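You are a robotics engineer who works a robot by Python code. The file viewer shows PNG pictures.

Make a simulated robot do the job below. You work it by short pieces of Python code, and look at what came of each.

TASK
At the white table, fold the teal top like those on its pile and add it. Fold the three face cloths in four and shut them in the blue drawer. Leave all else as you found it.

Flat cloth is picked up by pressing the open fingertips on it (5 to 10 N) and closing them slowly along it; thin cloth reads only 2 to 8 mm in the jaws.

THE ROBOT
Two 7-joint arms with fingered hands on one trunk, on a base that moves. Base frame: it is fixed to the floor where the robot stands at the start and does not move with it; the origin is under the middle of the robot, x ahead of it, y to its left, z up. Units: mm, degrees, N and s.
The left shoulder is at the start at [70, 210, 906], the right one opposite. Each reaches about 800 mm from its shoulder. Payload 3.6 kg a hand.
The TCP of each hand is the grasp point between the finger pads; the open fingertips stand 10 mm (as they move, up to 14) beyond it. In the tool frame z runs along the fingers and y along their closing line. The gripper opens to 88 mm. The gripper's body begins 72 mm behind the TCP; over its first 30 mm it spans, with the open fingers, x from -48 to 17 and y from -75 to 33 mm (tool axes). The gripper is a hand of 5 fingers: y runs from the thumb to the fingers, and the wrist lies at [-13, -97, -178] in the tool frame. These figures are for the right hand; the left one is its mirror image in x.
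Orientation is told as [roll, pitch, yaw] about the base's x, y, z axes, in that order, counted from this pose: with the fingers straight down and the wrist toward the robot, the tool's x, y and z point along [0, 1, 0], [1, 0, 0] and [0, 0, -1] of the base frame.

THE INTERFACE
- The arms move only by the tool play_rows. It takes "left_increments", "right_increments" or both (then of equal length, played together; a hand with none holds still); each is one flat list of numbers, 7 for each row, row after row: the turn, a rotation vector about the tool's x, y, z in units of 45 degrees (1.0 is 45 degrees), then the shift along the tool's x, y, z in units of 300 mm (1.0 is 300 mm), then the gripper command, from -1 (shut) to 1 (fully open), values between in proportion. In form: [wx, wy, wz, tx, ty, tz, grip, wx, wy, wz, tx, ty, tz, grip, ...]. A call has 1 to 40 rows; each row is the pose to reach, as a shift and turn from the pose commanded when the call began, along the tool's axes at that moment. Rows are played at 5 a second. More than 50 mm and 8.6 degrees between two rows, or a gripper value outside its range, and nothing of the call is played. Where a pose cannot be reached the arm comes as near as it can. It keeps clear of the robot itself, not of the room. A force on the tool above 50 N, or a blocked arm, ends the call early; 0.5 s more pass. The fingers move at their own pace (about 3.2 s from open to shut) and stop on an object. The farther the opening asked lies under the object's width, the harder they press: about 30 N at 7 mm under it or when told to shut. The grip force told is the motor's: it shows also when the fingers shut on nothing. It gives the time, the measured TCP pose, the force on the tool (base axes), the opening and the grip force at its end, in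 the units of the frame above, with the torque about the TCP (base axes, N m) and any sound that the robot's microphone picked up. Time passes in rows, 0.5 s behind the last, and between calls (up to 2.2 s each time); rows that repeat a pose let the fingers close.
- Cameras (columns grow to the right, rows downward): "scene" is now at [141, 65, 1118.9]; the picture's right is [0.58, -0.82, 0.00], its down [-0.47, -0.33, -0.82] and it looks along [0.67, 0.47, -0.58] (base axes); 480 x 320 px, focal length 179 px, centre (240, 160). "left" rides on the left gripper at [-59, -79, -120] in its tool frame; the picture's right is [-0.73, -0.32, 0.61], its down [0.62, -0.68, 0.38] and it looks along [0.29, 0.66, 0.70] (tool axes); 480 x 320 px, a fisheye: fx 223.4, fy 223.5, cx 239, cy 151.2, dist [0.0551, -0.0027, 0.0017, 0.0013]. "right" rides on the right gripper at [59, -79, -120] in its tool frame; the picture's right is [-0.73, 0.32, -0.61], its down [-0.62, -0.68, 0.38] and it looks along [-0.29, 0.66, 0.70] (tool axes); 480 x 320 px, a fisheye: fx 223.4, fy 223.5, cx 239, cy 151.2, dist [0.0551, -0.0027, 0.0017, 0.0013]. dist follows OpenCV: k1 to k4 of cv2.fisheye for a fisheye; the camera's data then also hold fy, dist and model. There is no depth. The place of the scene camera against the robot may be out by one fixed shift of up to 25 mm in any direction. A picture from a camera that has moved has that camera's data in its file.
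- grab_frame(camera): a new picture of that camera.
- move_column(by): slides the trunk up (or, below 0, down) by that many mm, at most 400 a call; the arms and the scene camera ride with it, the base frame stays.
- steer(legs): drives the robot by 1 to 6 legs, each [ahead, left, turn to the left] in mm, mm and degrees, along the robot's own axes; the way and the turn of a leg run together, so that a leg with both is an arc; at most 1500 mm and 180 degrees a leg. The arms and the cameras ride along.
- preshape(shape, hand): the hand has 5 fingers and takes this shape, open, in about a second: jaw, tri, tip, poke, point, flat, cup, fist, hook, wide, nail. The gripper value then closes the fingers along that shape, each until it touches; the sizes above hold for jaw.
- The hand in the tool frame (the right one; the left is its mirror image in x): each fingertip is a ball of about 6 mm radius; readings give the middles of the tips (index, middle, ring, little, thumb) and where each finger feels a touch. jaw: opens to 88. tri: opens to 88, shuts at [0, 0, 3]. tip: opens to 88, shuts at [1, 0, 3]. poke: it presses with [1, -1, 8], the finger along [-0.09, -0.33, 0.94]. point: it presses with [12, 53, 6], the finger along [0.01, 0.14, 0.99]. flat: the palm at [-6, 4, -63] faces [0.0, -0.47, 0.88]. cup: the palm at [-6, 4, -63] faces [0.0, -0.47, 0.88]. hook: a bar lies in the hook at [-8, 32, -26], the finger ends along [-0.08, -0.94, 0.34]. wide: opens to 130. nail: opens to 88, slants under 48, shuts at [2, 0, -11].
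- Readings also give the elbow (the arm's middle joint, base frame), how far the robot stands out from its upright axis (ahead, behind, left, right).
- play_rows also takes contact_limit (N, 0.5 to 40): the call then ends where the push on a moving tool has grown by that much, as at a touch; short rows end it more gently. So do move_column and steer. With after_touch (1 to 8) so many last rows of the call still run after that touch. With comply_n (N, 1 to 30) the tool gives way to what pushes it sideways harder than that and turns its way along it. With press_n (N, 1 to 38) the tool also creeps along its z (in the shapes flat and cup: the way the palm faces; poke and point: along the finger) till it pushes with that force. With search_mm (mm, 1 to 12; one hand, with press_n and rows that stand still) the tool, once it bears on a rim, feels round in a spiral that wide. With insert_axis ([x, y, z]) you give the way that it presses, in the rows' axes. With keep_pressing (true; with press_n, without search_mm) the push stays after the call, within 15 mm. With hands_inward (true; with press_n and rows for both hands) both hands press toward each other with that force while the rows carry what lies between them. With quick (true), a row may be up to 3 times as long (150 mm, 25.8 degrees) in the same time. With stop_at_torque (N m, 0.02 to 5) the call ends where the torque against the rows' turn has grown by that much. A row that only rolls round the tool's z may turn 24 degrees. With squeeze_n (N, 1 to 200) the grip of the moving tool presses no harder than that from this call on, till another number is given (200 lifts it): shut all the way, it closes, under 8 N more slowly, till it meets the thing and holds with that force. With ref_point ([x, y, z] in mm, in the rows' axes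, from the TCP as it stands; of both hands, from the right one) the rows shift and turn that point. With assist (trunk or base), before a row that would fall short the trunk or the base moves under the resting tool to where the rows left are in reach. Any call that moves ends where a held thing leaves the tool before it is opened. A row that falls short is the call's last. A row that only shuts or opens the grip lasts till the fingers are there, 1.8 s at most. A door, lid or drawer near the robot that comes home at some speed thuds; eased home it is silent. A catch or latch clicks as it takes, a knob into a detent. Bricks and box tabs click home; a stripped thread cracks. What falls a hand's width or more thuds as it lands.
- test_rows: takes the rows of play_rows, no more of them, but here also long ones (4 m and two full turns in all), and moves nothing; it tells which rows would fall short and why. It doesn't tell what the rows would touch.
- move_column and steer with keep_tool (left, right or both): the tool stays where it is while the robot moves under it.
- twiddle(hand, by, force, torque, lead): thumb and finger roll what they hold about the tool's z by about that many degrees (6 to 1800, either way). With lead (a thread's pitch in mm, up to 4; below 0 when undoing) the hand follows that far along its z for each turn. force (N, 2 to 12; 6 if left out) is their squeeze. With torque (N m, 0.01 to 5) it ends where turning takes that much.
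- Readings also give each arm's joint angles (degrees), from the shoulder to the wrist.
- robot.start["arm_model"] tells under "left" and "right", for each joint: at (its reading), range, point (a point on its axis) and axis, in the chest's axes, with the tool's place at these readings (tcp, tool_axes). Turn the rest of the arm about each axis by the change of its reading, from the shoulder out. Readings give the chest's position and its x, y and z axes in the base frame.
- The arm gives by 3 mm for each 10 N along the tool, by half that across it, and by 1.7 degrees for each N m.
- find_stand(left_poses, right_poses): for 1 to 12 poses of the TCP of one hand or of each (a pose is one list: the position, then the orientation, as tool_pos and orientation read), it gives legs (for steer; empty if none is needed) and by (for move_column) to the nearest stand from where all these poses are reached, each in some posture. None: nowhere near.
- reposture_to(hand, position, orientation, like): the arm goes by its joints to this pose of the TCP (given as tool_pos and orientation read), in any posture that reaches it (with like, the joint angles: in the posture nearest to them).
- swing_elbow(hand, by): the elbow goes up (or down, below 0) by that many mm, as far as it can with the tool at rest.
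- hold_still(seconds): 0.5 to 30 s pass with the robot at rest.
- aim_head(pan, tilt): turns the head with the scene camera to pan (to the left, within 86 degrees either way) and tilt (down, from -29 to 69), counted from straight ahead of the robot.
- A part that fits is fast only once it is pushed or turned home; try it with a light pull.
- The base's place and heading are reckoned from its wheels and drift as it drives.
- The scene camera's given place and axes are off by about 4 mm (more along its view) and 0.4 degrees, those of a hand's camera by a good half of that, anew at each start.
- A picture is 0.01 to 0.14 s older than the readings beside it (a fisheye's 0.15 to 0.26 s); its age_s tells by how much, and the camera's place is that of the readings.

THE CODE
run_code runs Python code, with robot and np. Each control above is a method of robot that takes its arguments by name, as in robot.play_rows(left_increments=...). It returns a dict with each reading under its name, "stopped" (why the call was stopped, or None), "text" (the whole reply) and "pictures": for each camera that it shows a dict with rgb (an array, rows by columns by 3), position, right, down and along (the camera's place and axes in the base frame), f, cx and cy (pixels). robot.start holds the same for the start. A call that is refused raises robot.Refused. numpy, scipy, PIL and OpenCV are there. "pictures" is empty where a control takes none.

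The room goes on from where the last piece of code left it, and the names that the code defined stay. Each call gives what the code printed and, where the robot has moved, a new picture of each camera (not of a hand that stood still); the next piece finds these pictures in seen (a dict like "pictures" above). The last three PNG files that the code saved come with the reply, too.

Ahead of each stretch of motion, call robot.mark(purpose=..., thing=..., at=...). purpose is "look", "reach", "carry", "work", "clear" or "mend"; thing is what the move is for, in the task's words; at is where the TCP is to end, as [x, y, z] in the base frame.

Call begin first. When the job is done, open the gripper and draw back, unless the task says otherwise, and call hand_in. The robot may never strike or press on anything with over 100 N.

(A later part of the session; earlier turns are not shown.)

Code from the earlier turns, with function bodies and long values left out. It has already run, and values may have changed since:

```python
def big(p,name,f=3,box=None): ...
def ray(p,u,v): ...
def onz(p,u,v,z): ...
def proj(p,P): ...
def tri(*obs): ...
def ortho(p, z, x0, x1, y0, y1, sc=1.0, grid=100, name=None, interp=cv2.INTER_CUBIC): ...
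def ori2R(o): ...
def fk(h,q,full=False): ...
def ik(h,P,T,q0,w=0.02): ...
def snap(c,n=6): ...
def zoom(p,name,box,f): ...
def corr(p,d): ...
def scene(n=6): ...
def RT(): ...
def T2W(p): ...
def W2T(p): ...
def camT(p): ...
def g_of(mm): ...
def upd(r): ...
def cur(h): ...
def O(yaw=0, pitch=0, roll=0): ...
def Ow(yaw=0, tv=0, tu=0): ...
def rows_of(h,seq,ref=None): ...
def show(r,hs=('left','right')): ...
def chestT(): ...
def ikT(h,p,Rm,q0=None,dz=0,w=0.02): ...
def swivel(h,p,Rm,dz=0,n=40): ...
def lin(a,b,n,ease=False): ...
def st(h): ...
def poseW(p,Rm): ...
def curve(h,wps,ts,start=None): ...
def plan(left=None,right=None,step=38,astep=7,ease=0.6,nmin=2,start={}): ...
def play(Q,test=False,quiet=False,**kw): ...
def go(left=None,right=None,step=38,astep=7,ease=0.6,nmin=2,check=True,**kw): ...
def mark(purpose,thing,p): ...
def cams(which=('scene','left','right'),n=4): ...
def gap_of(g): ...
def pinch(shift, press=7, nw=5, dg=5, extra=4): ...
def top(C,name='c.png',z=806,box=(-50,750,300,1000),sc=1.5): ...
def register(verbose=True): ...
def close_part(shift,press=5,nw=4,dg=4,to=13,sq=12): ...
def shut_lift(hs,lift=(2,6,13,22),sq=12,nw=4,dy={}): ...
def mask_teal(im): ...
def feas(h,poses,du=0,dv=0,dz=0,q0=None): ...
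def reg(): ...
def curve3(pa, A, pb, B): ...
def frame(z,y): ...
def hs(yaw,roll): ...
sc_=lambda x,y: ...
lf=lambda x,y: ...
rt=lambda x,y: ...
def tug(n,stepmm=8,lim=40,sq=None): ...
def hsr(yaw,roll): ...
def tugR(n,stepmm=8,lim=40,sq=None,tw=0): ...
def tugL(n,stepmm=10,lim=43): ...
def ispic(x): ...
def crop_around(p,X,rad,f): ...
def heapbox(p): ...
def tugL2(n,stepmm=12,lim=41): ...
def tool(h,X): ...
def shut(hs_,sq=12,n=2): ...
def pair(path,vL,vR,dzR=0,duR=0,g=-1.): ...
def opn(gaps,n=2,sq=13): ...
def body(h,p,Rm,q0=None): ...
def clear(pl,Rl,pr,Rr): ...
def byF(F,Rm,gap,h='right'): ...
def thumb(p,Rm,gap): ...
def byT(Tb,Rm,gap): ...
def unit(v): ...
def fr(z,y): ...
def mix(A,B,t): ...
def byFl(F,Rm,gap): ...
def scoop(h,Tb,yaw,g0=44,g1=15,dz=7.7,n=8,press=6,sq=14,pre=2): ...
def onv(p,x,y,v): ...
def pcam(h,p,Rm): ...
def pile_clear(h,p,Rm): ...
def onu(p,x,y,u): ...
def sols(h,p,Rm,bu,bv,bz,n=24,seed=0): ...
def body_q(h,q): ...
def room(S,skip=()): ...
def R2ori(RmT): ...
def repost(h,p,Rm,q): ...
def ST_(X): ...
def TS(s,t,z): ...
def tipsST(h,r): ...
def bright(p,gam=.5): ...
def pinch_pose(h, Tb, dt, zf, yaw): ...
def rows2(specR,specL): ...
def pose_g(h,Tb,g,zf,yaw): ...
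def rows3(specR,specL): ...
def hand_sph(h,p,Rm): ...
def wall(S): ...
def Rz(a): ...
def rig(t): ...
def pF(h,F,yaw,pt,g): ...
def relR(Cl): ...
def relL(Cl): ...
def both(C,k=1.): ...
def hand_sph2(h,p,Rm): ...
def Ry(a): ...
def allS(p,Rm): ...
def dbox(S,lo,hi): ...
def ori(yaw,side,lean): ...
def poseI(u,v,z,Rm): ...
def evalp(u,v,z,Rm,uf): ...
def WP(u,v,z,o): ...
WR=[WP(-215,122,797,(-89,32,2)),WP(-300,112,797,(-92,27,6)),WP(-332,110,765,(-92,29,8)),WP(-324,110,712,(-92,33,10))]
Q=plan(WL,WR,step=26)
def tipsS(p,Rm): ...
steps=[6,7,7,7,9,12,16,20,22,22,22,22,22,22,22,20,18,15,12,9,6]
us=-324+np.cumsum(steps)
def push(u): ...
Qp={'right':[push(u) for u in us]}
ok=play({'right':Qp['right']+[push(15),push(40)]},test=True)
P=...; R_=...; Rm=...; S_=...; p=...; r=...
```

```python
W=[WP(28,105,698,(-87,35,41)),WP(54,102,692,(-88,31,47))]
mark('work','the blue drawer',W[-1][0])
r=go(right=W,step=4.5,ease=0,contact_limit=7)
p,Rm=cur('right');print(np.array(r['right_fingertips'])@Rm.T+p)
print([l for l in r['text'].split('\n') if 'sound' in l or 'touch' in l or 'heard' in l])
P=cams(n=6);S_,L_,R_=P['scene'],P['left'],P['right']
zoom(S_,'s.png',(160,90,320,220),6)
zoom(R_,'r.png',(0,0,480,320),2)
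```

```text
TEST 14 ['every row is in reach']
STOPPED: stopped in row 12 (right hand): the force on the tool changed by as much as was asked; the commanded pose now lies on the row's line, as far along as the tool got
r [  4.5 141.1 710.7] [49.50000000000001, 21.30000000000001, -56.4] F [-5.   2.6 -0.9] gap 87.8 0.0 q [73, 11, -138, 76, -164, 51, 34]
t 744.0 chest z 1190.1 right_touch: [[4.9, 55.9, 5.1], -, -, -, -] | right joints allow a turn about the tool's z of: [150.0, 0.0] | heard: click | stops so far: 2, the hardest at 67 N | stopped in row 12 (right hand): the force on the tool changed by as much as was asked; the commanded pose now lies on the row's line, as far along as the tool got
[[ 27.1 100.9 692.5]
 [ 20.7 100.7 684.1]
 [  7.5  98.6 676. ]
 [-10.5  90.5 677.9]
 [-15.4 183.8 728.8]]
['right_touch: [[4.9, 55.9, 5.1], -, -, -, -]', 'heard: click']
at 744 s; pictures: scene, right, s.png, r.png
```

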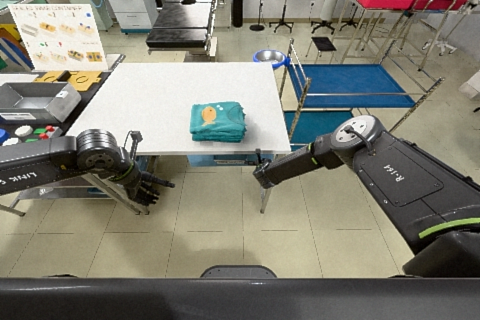

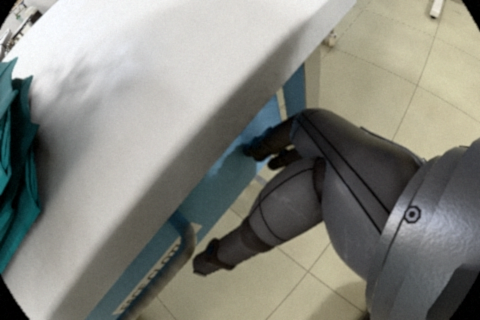

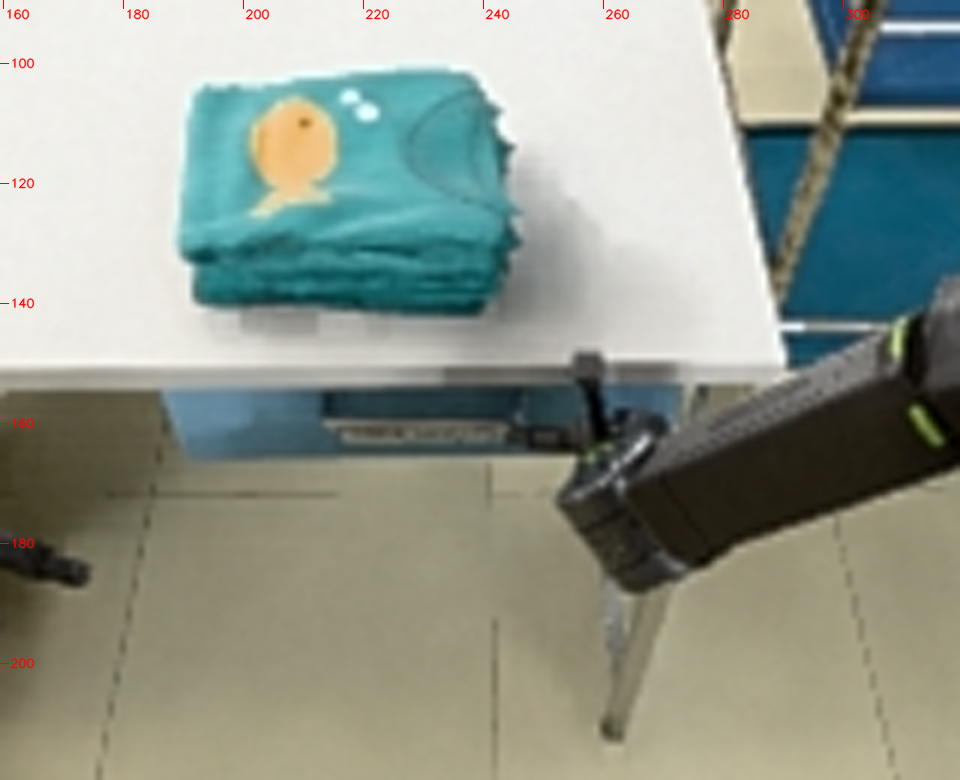

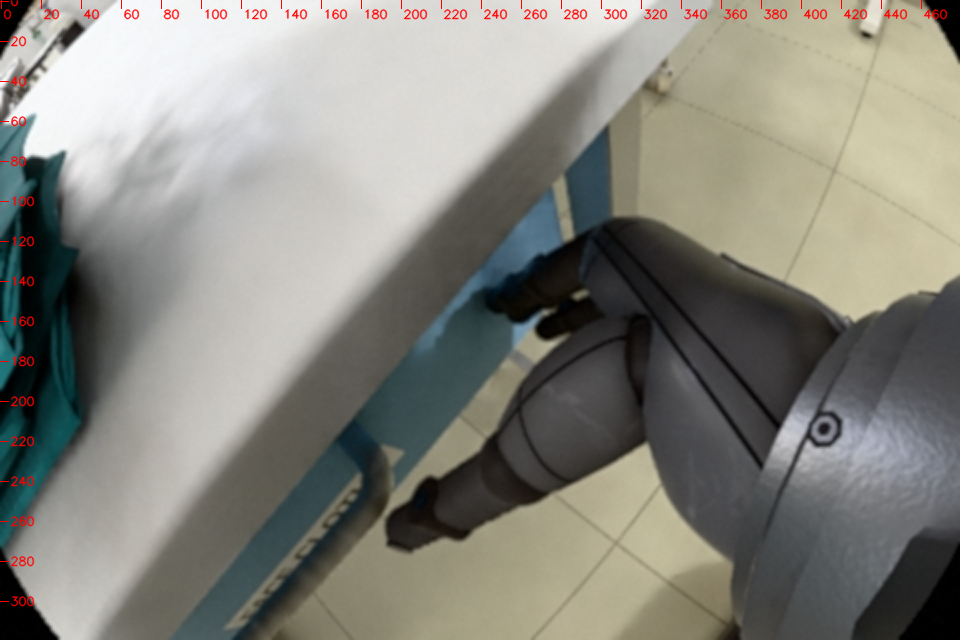

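```python
g1=1.0
W=[WP(-25,104,700,(-87,35,36)),WP(-110,85,735,(-88,37,22)),(np.array([-205,70,850.]),O(-88,43,0)@np.eye(3),g1)]
W=[(w[0],w[1],g1) for w in W]
Q=plan(right=W,step=28)
for b in Q['right']:
    S=allS(b[0],b[1])+tipsS(b[0],b[1])
    print(b[0],'tab',round(dbox(S,(-3,-5,775),(700,2200,802))),'bar',round(dbox(S,(-3,175,720),(33,315,738))),feas('right',[b[:2]]))
if play(Q,test=True):
    mark('clear','the blue drawer',W[-1][0])
    r=play(Q)
    P=cams(n=8);S_,L_,R_=P['scene'],P['left'],P['right']
    zoom(S_,'s.png',(160,90,320,220),6)
    zoom(R_,'r.png',(0,0,480,320),2)
    zoom(L_,'l.png',(0,0,480,320),2)
```

```text
[ -9.8 141.1 711.3] tab 31 bar 17 [(0, 0, 78, 2)]
[-30.6 140.8 713.8] tab 41 bar 37 [(0, 0, 84, 2)]
[-55.4 140.2 718.5] tab 58 bar 62 [(0, 0, 90, 4)]
[-83.  136.5 728. ] tab 75 bar 88 [(0, 0, 97, 6)]
[-111.3  128.6  743.7] tab 94 bar 115 [(0, 0, 105, 5)]
[-136.2  119.3  761.7] tab 114 bar 141 [(0, 0, 112, 3)]
[-157.4  109.1  780.9] tab 134 bar 166 [(0, 0, 117, 2)]
[-175.4   97.8  801.4] tab 153 bar 192 [(0, 0, 121, 2)]
[-189.4   86.6  821.1] tab 168 bar 214 [(0, 0, 123, 2)]
[-199.2   76.9  838. ] tab 179 bar 233 [(0, 0, 125, 3)]
[-205.   70.  850.] tab 187 bar 245 [(0, 0, 126, 10)]
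TEST 11 ['every row is in reach']
r [-205.    68.8  848.8] [1.2000000000000017, 42.79999999999998, -79.2] F [ 1.2 -0.1 -2.1] gap 86.2 0.0 q [93, 54, -125, 127, -108, 58, -17]
t 746.9 chest z 1190.4 right joints allow a turn about the tool's z of: [240.0, -60.0] | stops so far: 2, the hardest at 67 N
at 747 s; pictures: scene, right, s.png, r.png, l.png
```

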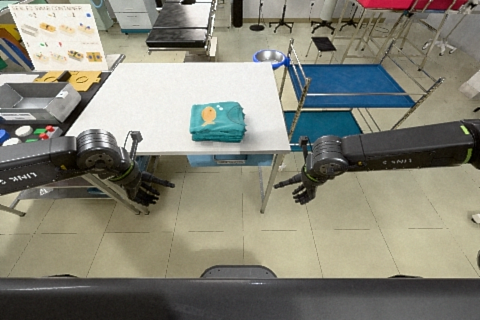

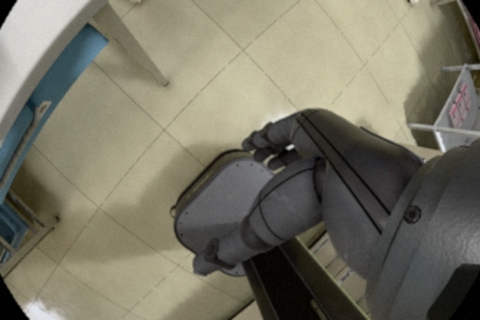

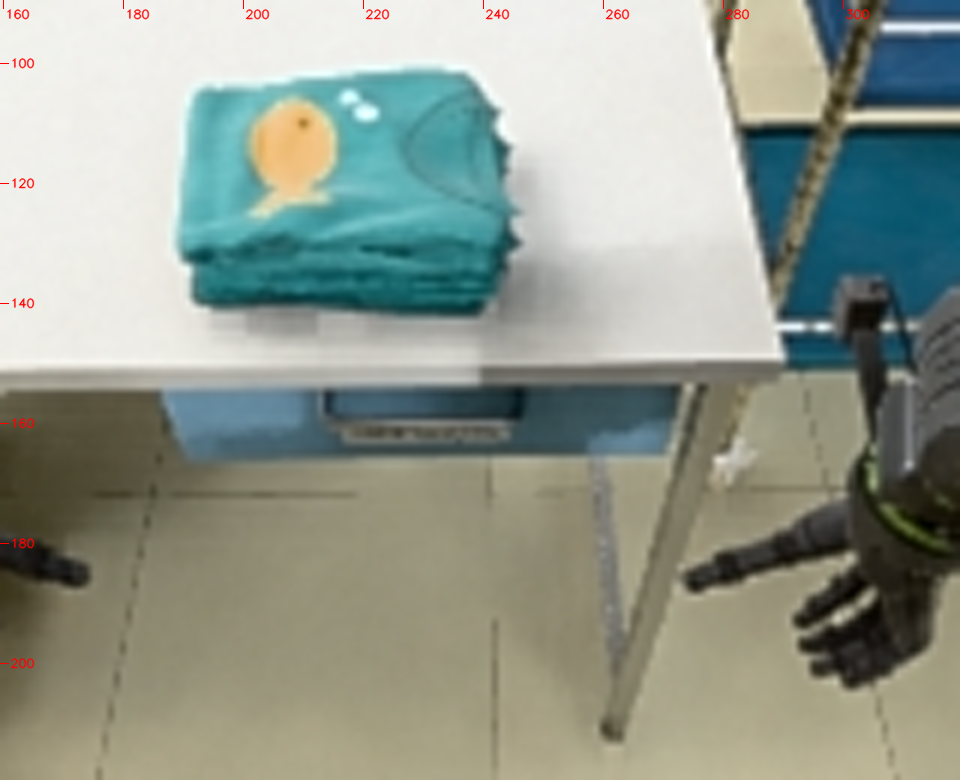

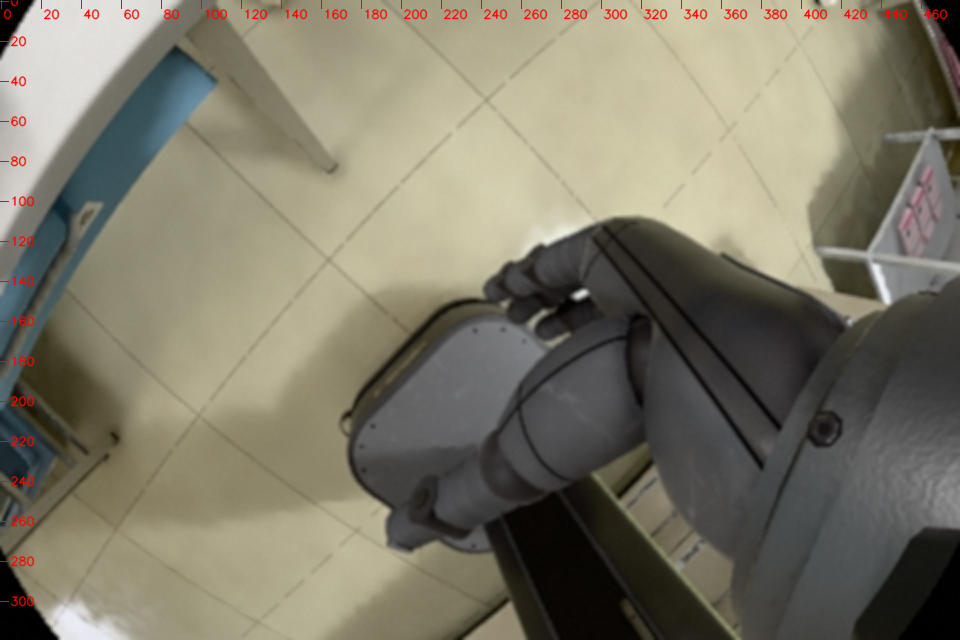

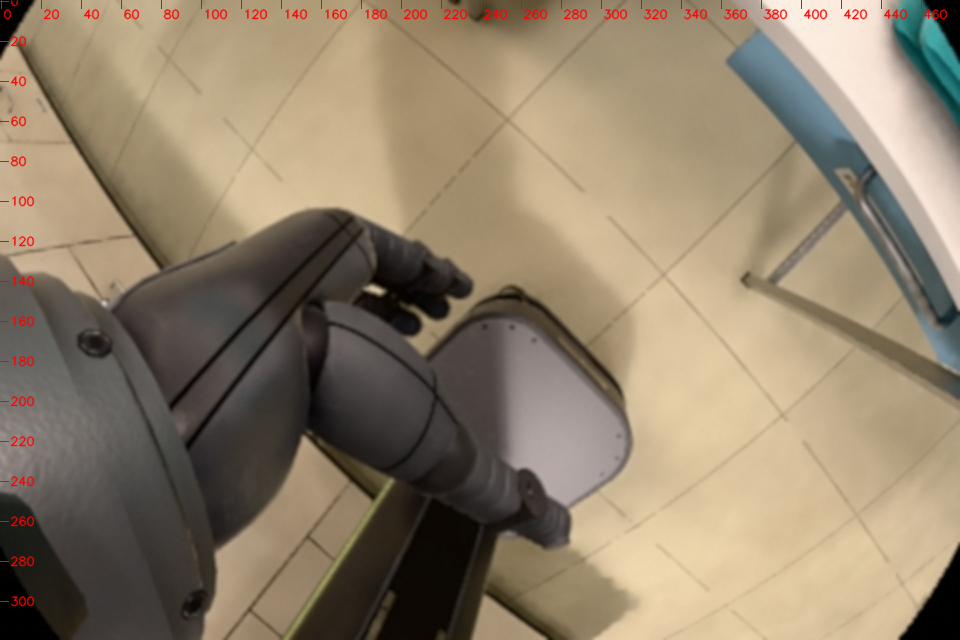

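```python
print('bar left end',tri((L_,427.5,94),(S_,213.5,158.5)),'bar right end',tri((L_,468,160),(R_,35,112),(S_,246,158.5)))
print('panel bottom corners',tri((L_,363,31),(S_,190.5,166)),tri((R_,108,40),(S_,270.5,165)))
print('table front edge',onz(S_,220,150.3,800))
zoom(S_,'s.png',(0,0,480,320),2)
```

```text
bar left end (array([  6.2, 319.2, 728.1]), [2.1, 2.1]) bar right end (array([  9.1, 179.2, 722.2]), [2.3, 1.8, 2.6])
panel bottom corners (array([ 33.7, 442.3, 635.8]), [1.3, 1.3]) (array([ 39.4,  51.3, 623.4]), [0.6, 0.6])
table front edge [ -3.1 283.6 800. ]
at 747 s; pictures: s.png
```

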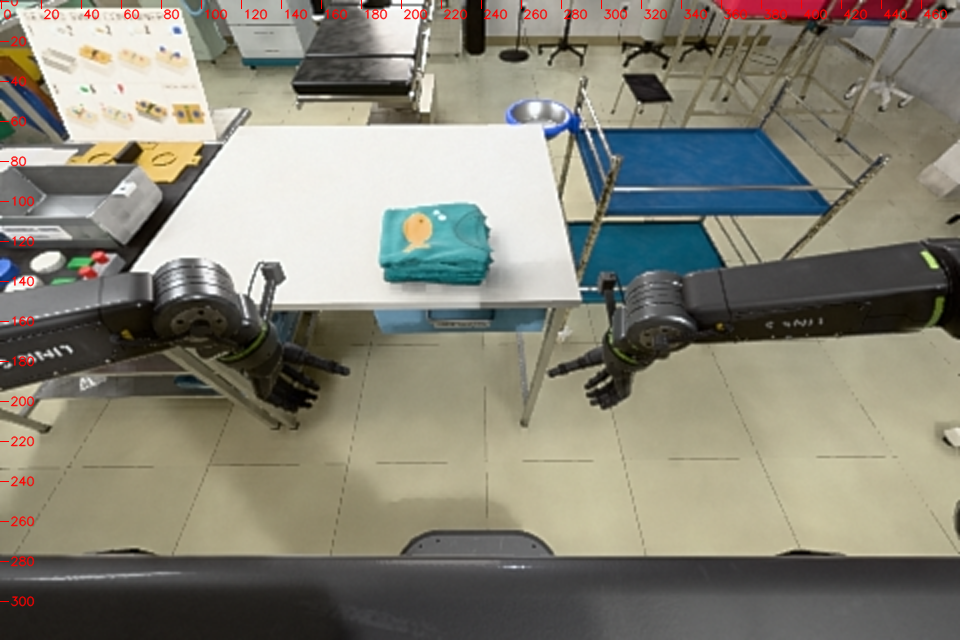

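Request:
hand_in()

```text
Handed in.
```

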